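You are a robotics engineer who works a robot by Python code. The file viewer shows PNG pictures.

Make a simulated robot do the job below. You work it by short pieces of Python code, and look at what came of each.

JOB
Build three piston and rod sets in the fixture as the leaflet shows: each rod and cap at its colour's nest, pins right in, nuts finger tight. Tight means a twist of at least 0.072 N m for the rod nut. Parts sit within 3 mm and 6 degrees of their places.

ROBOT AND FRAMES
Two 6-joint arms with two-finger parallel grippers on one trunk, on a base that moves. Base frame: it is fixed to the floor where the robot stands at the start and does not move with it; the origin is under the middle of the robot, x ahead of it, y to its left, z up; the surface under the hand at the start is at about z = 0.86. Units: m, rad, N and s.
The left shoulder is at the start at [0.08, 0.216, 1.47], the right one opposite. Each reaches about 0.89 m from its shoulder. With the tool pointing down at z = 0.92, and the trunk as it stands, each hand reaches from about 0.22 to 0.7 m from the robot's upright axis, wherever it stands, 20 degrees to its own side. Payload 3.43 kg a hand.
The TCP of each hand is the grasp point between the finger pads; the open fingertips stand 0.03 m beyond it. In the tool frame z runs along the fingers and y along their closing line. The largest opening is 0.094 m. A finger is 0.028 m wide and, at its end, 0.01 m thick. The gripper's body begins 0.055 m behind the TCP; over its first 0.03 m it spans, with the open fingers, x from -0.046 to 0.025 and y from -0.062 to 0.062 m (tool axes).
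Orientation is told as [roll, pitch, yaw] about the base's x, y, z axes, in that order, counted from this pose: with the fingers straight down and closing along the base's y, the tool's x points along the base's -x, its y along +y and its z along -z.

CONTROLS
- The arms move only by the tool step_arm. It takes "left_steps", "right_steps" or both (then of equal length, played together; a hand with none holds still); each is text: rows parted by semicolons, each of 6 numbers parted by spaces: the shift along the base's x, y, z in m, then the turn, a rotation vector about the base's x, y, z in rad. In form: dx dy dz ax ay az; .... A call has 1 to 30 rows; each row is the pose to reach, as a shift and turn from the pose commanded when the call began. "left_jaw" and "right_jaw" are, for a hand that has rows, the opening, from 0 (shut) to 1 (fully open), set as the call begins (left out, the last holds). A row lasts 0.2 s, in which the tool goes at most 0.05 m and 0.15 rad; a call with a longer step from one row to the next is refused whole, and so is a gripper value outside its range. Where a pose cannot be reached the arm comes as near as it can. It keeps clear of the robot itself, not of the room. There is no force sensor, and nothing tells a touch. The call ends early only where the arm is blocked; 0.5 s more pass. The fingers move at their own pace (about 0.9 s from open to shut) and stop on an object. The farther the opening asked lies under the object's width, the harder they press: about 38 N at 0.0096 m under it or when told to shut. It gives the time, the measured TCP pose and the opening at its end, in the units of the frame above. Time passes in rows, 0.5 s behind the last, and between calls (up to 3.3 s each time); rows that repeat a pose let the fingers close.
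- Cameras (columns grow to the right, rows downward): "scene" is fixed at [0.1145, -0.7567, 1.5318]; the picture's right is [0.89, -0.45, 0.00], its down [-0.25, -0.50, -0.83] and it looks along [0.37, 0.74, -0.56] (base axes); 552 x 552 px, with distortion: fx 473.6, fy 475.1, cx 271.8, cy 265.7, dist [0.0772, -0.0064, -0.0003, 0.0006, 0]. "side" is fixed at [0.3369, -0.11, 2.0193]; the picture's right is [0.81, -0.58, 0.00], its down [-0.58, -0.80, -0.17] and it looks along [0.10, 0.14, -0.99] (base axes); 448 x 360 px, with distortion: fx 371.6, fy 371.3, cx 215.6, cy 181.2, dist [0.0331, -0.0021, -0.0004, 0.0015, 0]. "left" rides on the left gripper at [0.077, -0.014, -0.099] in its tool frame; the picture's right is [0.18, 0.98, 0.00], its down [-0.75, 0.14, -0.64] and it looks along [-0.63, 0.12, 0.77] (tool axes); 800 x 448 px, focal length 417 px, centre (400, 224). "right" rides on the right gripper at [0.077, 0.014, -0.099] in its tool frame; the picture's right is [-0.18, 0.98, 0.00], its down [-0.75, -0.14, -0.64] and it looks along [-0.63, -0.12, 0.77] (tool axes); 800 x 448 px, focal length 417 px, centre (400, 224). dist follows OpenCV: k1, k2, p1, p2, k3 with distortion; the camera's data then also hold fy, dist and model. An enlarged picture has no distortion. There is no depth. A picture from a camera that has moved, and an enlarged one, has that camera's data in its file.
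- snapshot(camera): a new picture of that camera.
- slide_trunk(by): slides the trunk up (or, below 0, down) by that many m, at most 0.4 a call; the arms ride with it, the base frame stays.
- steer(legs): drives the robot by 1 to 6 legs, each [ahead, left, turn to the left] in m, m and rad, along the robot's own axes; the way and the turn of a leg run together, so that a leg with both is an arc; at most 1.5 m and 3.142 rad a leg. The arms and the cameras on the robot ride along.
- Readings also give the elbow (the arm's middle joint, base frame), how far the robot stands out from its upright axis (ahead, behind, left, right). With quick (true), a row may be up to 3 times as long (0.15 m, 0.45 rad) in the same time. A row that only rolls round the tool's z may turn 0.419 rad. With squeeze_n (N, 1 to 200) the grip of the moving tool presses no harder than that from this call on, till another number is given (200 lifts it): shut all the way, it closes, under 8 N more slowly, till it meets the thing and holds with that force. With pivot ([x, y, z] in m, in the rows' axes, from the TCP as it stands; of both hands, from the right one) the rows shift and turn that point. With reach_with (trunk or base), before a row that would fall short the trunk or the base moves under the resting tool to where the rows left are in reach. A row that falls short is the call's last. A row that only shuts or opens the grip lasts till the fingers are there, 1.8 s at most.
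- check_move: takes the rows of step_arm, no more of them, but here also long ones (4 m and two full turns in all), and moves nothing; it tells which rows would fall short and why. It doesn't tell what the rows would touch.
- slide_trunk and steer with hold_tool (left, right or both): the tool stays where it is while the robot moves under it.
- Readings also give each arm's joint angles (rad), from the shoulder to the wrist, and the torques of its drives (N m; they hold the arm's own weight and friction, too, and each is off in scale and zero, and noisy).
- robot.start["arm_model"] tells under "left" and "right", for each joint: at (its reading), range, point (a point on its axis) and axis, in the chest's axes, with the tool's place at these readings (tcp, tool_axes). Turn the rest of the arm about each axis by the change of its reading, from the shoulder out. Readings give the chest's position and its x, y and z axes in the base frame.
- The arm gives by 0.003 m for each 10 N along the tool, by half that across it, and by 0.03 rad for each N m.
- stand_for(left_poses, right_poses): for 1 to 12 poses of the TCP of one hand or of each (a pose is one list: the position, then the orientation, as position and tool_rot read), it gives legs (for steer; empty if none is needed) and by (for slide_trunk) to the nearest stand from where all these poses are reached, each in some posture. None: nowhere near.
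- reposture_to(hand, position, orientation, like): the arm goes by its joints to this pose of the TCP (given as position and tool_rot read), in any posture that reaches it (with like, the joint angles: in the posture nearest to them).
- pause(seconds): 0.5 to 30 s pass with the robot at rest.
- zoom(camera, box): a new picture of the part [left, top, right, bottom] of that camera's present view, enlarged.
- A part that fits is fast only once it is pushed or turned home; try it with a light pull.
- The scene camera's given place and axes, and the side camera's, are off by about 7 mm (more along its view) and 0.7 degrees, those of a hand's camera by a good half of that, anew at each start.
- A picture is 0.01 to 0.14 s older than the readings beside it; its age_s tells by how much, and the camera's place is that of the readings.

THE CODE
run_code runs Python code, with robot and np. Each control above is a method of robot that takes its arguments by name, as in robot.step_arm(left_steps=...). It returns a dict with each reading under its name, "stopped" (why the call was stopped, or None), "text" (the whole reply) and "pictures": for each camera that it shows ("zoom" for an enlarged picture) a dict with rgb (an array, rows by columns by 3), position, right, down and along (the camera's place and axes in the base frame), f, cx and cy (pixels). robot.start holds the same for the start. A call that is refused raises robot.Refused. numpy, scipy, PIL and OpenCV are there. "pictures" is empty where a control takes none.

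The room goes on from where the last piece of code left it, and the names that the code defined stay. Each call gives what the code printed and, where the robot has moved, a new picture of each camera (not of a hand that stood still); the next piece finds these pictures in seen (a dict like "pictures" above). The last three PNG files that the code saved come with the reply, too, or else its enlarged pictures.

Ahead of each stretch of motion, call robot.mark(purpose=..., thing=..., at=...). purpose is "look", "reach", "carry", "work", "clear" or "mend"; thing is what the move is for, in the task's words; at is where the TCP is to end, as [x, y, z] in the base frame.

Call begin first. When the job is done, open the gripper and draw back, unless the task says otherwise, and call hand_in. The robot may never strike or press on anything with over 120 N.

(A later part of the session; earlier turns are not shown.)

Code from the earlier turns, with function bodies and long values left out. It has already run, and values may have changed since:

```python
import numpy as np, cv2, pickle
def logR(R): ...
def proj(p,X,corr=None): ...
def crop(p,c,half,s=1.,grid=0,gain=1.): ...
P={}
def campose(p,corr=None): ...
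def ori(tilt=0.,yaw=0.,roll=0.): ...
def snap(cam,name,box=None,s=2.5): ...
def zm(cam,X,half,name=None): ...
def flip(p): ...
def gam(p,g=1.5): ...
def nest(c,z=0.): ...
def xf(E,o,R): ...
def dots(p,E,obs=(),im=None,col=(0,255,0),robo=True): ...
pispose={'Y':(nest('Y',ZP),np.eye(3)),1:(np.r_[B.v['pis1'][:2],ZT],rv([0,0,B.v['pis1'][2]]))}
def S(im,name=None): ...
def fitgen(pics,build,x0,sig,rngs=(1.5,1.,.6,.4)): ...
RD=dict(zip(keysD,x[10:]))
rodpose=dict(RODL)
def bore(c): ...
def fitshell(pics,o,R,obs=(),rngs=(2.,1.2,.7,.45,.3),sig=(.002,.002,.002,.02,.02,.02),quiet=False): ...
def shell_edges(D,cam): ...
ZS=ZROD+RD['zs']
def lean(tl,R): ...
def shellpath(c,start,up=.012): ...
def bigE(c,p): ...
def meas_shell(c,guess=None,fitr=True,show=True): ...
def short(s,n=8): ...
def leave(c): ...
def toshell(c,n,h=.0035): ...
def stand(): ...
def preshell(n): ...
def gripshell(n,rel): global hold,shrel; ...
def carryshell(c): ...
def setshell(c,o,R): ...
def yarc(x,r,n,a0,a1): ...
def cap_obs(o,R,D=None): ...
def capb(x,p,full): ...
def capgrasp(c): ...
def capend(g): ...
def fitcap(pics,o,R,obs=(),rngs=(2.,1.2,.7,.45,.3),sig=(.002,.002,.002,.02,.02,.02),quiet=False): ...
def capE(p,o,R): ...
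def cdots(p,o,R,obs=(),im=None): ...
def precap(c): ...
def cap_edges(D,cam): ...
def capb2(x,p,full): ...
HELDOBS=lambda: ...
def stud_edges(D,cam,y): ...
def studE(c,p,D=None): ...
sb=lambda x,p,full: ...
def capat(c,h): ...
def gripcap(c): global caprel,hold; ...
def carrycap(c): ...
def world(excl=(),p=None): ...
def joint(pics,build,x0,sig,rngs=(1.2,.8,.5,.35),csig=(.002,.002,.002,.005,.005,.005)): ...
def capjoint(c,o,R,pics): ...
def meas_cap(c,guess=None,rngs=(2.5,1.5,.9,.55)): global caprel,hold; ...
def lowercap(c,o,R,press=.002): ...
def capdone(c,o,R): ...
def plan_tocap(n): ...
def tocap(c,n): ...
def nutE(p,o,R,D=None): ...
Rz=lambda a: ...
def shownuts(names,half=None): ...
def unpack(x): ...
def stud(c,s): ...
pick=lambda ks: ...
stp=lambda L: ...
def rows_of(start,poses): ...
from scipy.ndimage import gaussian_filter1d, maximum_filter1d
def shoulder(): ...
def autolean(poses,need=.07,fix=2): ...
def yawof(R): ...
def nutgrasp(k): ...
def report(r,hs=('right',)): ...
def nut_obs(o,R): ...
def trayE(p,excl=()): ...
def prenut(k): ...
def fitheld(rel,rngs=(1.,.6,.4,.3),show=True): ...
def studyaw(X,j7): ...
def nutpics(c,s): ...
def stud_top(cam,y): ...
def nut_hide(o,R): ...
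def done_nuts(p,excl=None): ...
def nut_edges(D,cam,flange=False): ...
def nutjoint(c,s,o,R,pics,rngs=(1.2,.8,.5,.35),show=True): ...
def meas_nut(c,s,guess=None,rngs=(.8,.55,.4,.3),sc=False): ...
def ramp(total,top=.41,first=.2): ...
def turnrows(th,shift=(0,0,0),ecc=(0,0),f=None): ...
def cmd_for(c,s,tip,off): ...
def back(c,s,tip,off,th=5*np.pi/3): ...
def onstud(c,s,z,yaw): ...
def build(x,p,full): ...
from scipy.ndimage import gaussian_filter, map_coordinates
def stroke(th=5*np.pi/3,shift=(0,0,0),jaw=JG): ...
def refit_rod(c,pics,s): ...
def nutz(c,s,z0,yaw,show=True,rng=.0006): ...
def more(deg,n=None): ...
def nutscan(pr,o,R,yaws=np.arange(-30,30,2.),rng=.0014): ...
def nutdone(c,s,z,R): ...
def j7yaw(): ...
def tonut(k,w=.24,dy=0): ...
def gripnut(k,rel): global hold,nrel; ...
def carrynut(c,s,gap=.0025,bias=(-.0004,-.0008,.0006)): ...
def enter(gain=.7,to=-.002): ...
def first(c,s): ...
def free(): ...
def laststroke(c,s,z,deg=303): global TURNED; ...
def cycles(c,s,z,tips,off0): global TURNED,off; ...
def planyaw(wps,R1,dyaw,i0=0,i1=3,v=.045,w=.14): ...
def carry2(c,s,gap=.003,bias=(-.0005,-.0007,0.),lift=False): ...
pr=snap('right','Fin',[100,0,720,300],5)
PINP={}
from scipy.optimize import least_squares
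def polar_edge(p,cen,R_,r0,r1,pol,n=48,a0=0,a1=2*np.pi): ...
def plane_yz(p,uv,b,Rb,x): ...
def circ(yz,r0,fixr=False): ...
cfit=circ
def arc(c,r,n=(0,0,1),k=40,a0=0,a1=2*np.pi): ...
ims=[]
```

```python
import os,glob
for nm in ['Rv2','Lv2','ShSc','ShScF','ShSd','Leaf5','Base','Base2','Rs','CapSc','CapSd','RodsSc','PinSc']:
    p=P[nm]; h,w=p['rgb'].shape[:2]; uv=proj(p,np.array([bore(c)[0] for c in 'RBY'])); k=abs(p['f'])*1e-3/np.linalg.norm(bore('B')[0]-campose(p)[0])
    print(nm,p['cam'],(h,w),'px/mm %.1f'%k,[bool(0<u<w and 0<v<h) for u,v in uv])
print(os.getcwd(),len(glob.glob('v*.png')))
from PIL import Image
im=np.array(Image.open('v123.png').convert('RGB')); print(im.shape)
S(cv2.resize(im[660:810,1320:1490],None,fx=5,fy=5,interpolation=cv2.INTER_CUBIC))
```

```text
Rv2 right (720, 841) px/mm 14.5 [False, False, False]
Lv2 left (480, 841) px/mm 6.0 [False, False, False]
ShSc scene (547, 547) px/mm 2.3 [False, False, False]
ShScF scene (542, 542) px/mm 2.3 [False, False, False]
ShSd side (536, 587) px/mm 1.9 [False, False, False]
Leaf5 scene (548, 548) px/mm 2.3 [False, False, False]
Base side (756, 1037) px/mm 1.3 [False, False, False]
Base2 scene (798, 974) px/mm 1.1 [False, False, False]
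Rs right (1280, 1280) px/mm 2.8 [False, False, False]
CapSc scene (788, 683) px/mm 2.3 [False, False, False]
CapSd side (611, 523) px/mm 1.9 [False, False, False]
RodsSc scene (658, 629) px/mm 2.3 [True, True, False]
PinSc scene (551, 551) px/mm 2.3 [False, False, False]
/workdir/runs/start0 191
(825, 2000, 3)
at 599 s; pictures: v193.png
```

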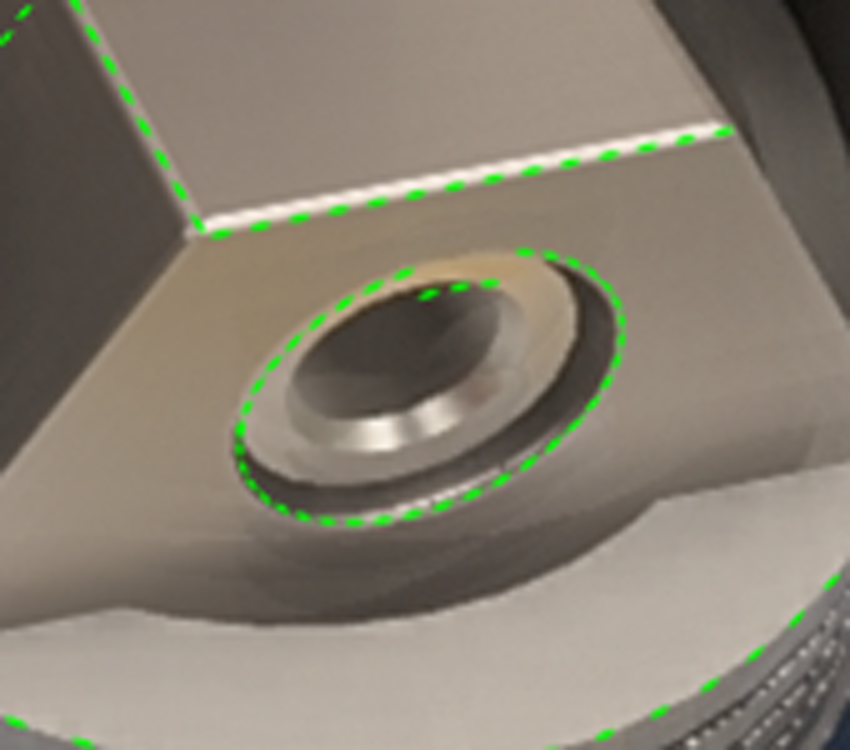

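```python
old=P['RodsSc']; new=snap('scene','FinSc',[195,185,295,285],5.5); rows=[]
for p in(old,new):
    row=[]
    for c in 'RB':
        b,Rb=bore(c); q=gam(p,1.2); k=abs(p['f'])*1e-3/np.linalg.norm(b-campose(p)[0]); hf=int(16*k); im=crop(q,proj(q,b),(hf,hf),300/hf)['rgb']; row.append(cv2.resize(im,(560,560)))
    rows.append(np.hstack(row))
S(np.vstack(rows))
def crescent(p,c):
    "width of the dark crescent on the far side of the bore, in mm across the view"
    b,Rb=bore(c); g=gaussian_filter(p['rgb'].astype(np.float32).mean(2),.3); xs=np.arange(-.002,.0045,.00002); w=[]
    for a in np.linspace(-.1,.8,10):
        W=b+Rb@[0,.0103*np.cos(a),.0103*np.sin(a)*.9]+np.outer(xs,Rb[:,0]); v=map_coordinates(g,(proj(p,W)-.5)[:,::-1].T,order=3); d=np.gradient(gaussian_filter1d(v,4)); i=d[:150].argmin(); j=i+d[i:].argmax(); w.append(xs[j]-xs[i])
    return np.round(1000*np.median(w),2)
print({c:(crescent(old,c),crescent(new,c)) for c in 'RB'},'Y now',crescent(new,'Y'))
# yellow, before the nuts: hand-picked rim and face points of the enlarged picture above
rimp=np.array([[236,450],[262,497],[345,521],[430,508],[520,465],[590,400],[622,325],[600,272],[535,252],[400,275],[320,315],[262,380]],float)
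facep=np.array([[245,455],[290,482],[340,486],[420,470],[500,428],[555,372],[577,318],[563,275]],float)
cam=np.array([.455,.2244,1.08])+ori(20)@[.077,.014,-.099]; A=ori(20)@np.array([[-.18,.98,0],[-.75,-.14,-.64],[-.63,-.12,.77]]).T; b,Rb=bore('Y')
def pj(W): q=(W-cam)@A; return -417*2.5*5*q[:,:2]/q[:,2:]
tt=np.linspace(0,2*np.pi,1500); ringw=lambda x,r,dz:b+np.c_[0*tt+x,r*np.cos(tt),r*np.sin(tt)+dz]
dist=lambda pts,uv:np.linalg.norm(pts[:,None]-uv[None],axis=2).min(1); c0=pj(b[None])[0]
s=least_squares(lambda x:np.r_[dist(rimp,(pj(ringw(0,.01015,0))-c0)*x[3]+x[:2]),dist(facep,(pj(ringw(x[2]/1000,.00897,-.00028))-c0)*x[3]+x[:2])],[429,387,1.3,1.],diff_step=1e-2); print('yellow before nuts: depth mm',s.x.round(2),'rms px',np.sqrt(np.mean(s.fun**2)).round(1))
```

```text
{'R': (np.float64(2.15), np.float64(1.71)), 'B': (np.float64(1.56), np.float64(1.96))} Y now 2.08
yellow before nuts: depth mm [425.93 388.45   1.48   1.04] rms px 3.3
at 599 s; pictures: v194.png
```

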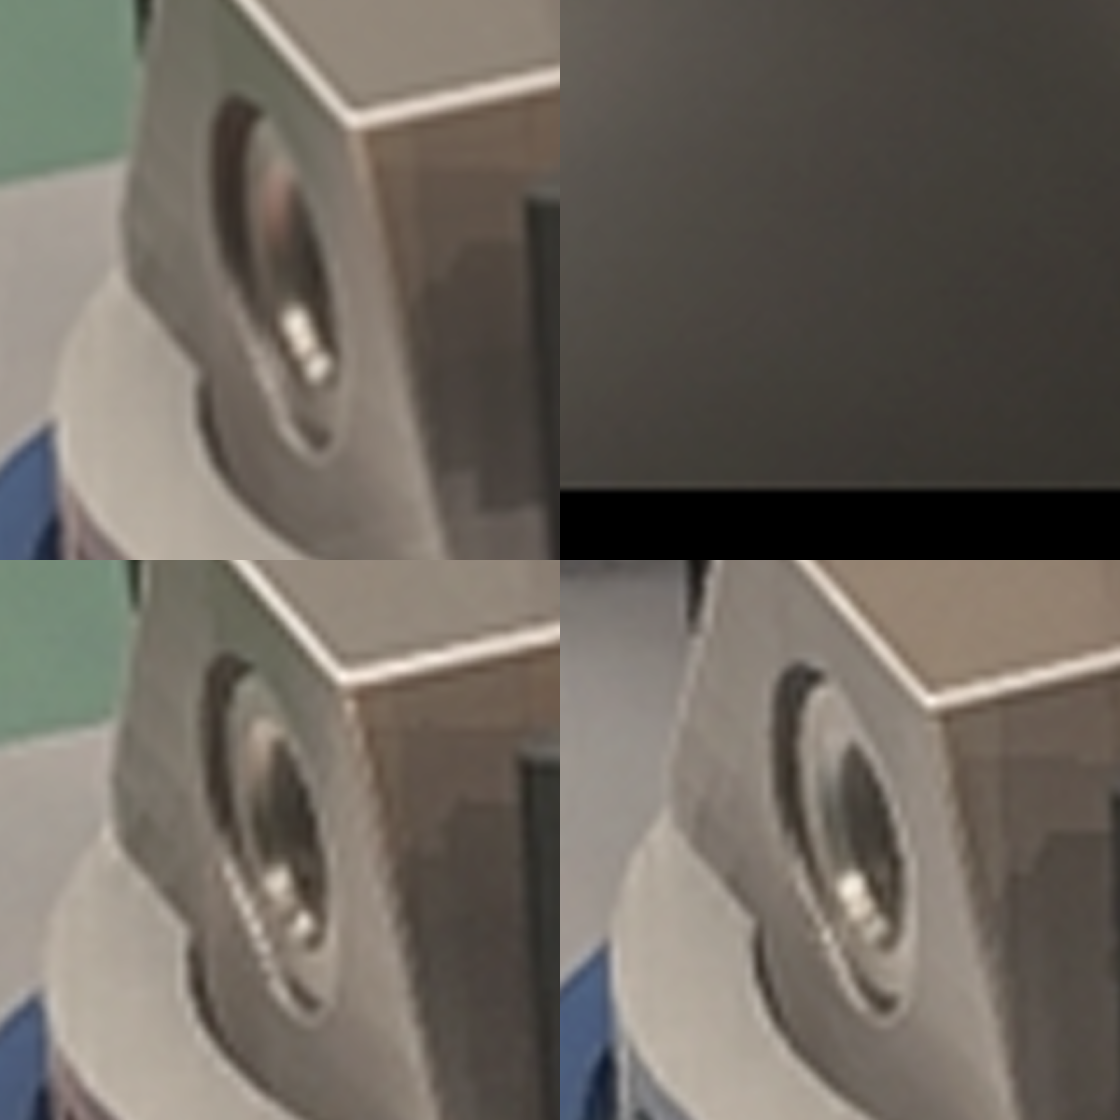

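```python
def circ(*a): raise RuntimeError('unused')
pr=P['Fin']; pl=P['Lv']; sc=P['FinSc']
for c in 'RBY':
    # piston: shift and turn about the vertical, from its own edges in the last hand picture and the fixed camera
    o,R=pispose[c]; Es={}
    for p in(pr,sc):
        E=world(p=p)[0]; rr=np.hypot(*(E[:,:2]-o[:2]).T); Es[id(p)]=E[(rr<.0385)&(E[:,2]>o[2]+.012)&(E[:,2]<o[2]+.062)&((np.abs(E[:,0]-o[0])>.014)|(np.abs(E[:,1]-o[1])>.022))]
    WO=world()[1]
    def build(x,p,full): E=Es[id(p)]; Q=Rz(x[2]*20); return np.c_[(E[:,:3]-o)@Q.T+o+[x[0],x[1],0],E[:,3:]@Q.T],(WO if full else [])
    x,sd=fitgen([pr,sc],build,np.zeros(3),[.001,.001,.002],rngs=(1.5,1.,.6,.4))
    ro,Rr=rodpose[c]
    print(c,'piston off nest mm',(1000*(o[:2]+x[:2]-nest(c,0)[:2])).round(1),'turn %.1f'%np.degrees(x[2]*20),'| rod mm',(1000*(ro+Rr@[0,0,RD['zs']]-nest(c,ZS))).round(1),'deg',np.degrees(logR(Rr)).round(1))
    # shell: the inner rim of its near face, from the left hand's last close picture
    cen=ro+Rr@[0,0,RD['zs']]; a=np.linspace(np.pi+.35,2*np.pi-.15,40); ring=lambda x_,r:np.c_[0*a+x_,r*np.cos(a),r*np.sin(a),0*a,-np.sin(a),np.cos(a)]
    bs=lambda x,p,full:(xf(np.vstack([ring(x[0]-.0085,.0231),ring(x[0]+.0085,.0231)])+np.r_[0,0,x[1],0,0,0],cen,Rr),world(['sh'+c,'shell'+c])[1] if full else [])
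    xs,sd=fitgen([pl],bs,np.zeros(2),[.001,.0005],rngs=(.9,.6,.4)); print('   shell off the rod\'s middle mm (along the bore, up)',(1000*xs).round(1))
s0=P['scene0']; s1=snap('scene','EndSc'); d0=P['side0']; d1=snap('side','EndSd')
rs=lambda p,w,h:cv2.resize(p['rgb'],(w,h),interpolation=cv2.INTER_AREA)
S(np.hstack([rs(s0,900,900),rs(s1,900,900)])); S(np.hstack([rs(d0,896,720),rs(d1,896,720)]))
```

```text
R piston off nest mm [ 0.6 -0.2] turn -0.4 | rod mm [-0.4  0.   0.2] deg [-0.  -0.1 -0.6]
   shell off the rod's middle mm (along the bore, up) [-0.2 -0.1]
B piston off nest mm [1.4 0. ] turn -0.2 | rod mm [-0.2  0.2  0.1] deg [ 0.1 -0.1 -0.7]
   shell off the rod's middle mm (along the bore, up) [ 0.3 -0.4]
Y piston off nest mm [ 0.6 -0.2] turn -0.5 | rod mm [-0.1 -0.3  0. ] deg [-0.1 -0.2 -0.5]
   shell off the rod's middle mm (along the bore, up) [ 0.2 -0.4]
at 599 s; pictures: v195.png, v196.png
```

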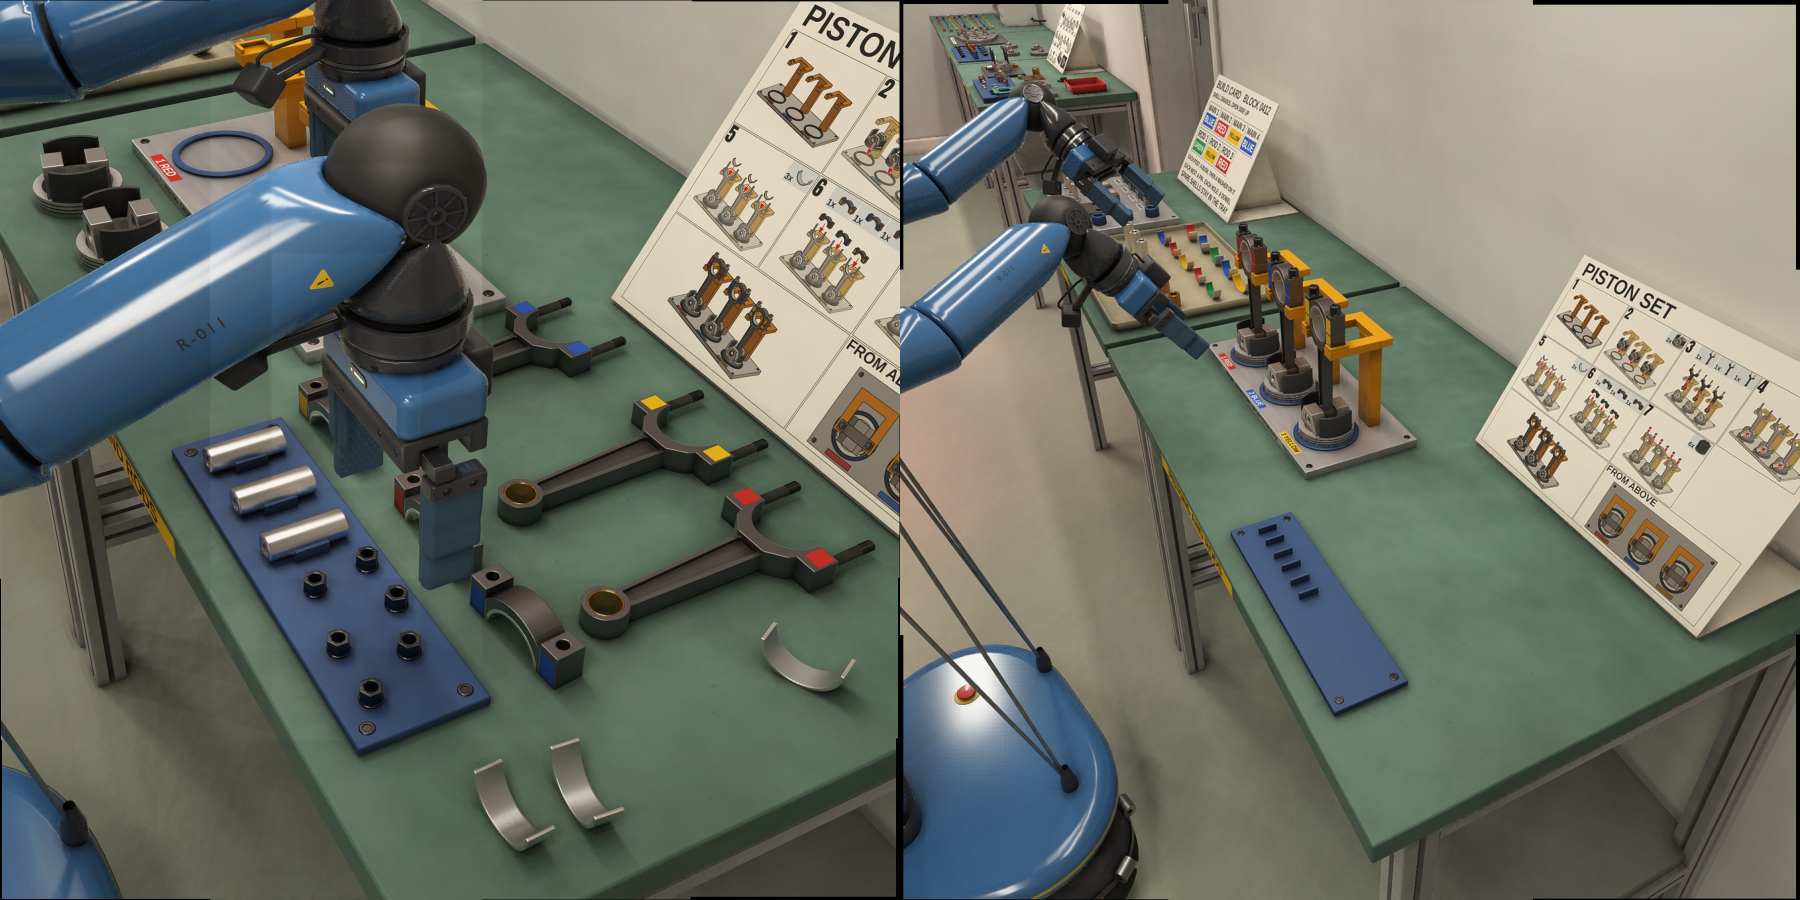

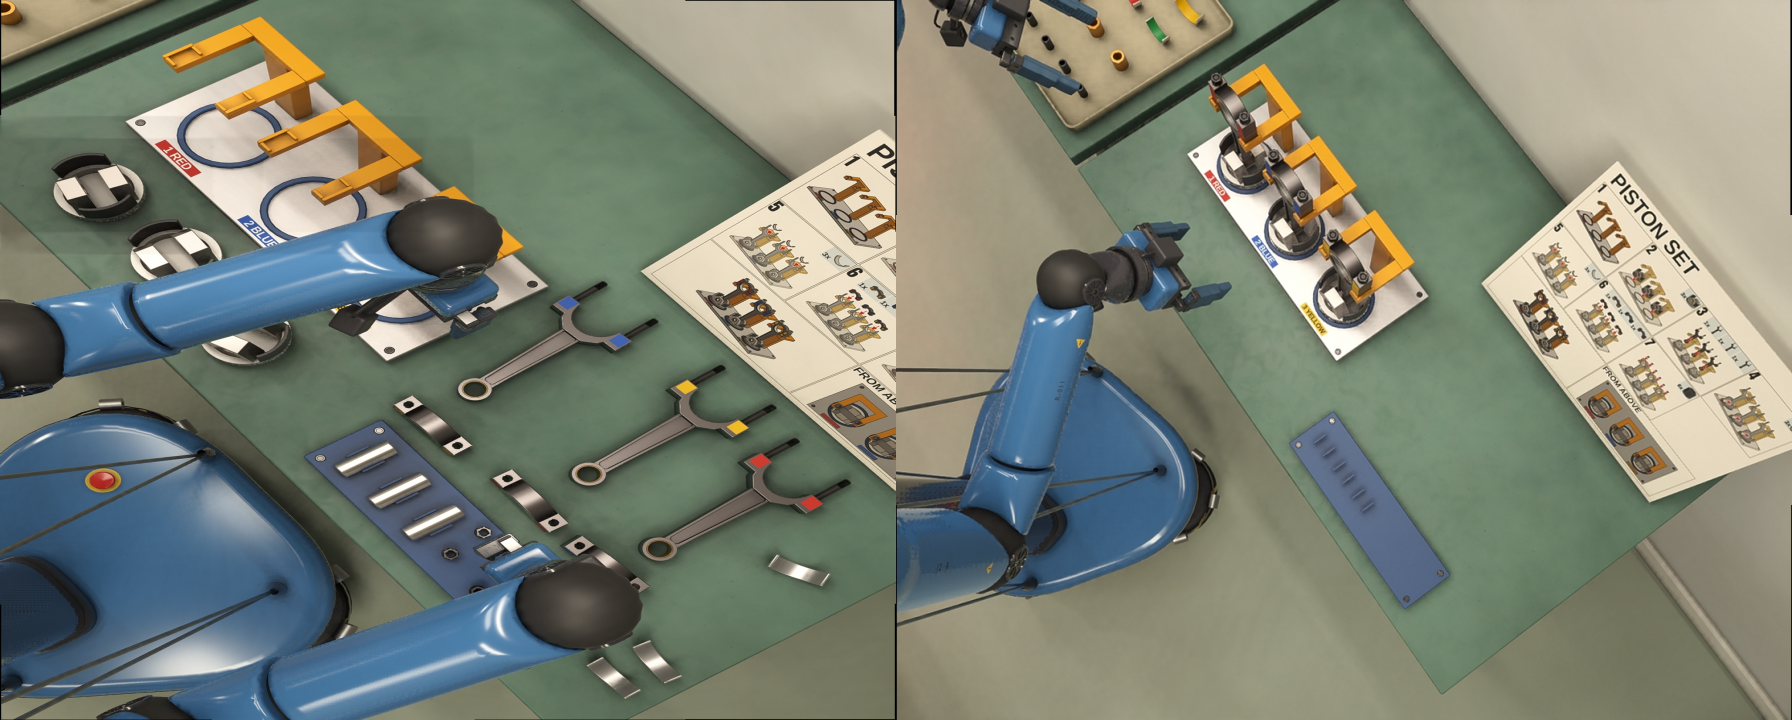

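Request:
hand_in()

```text
Handed in.
```

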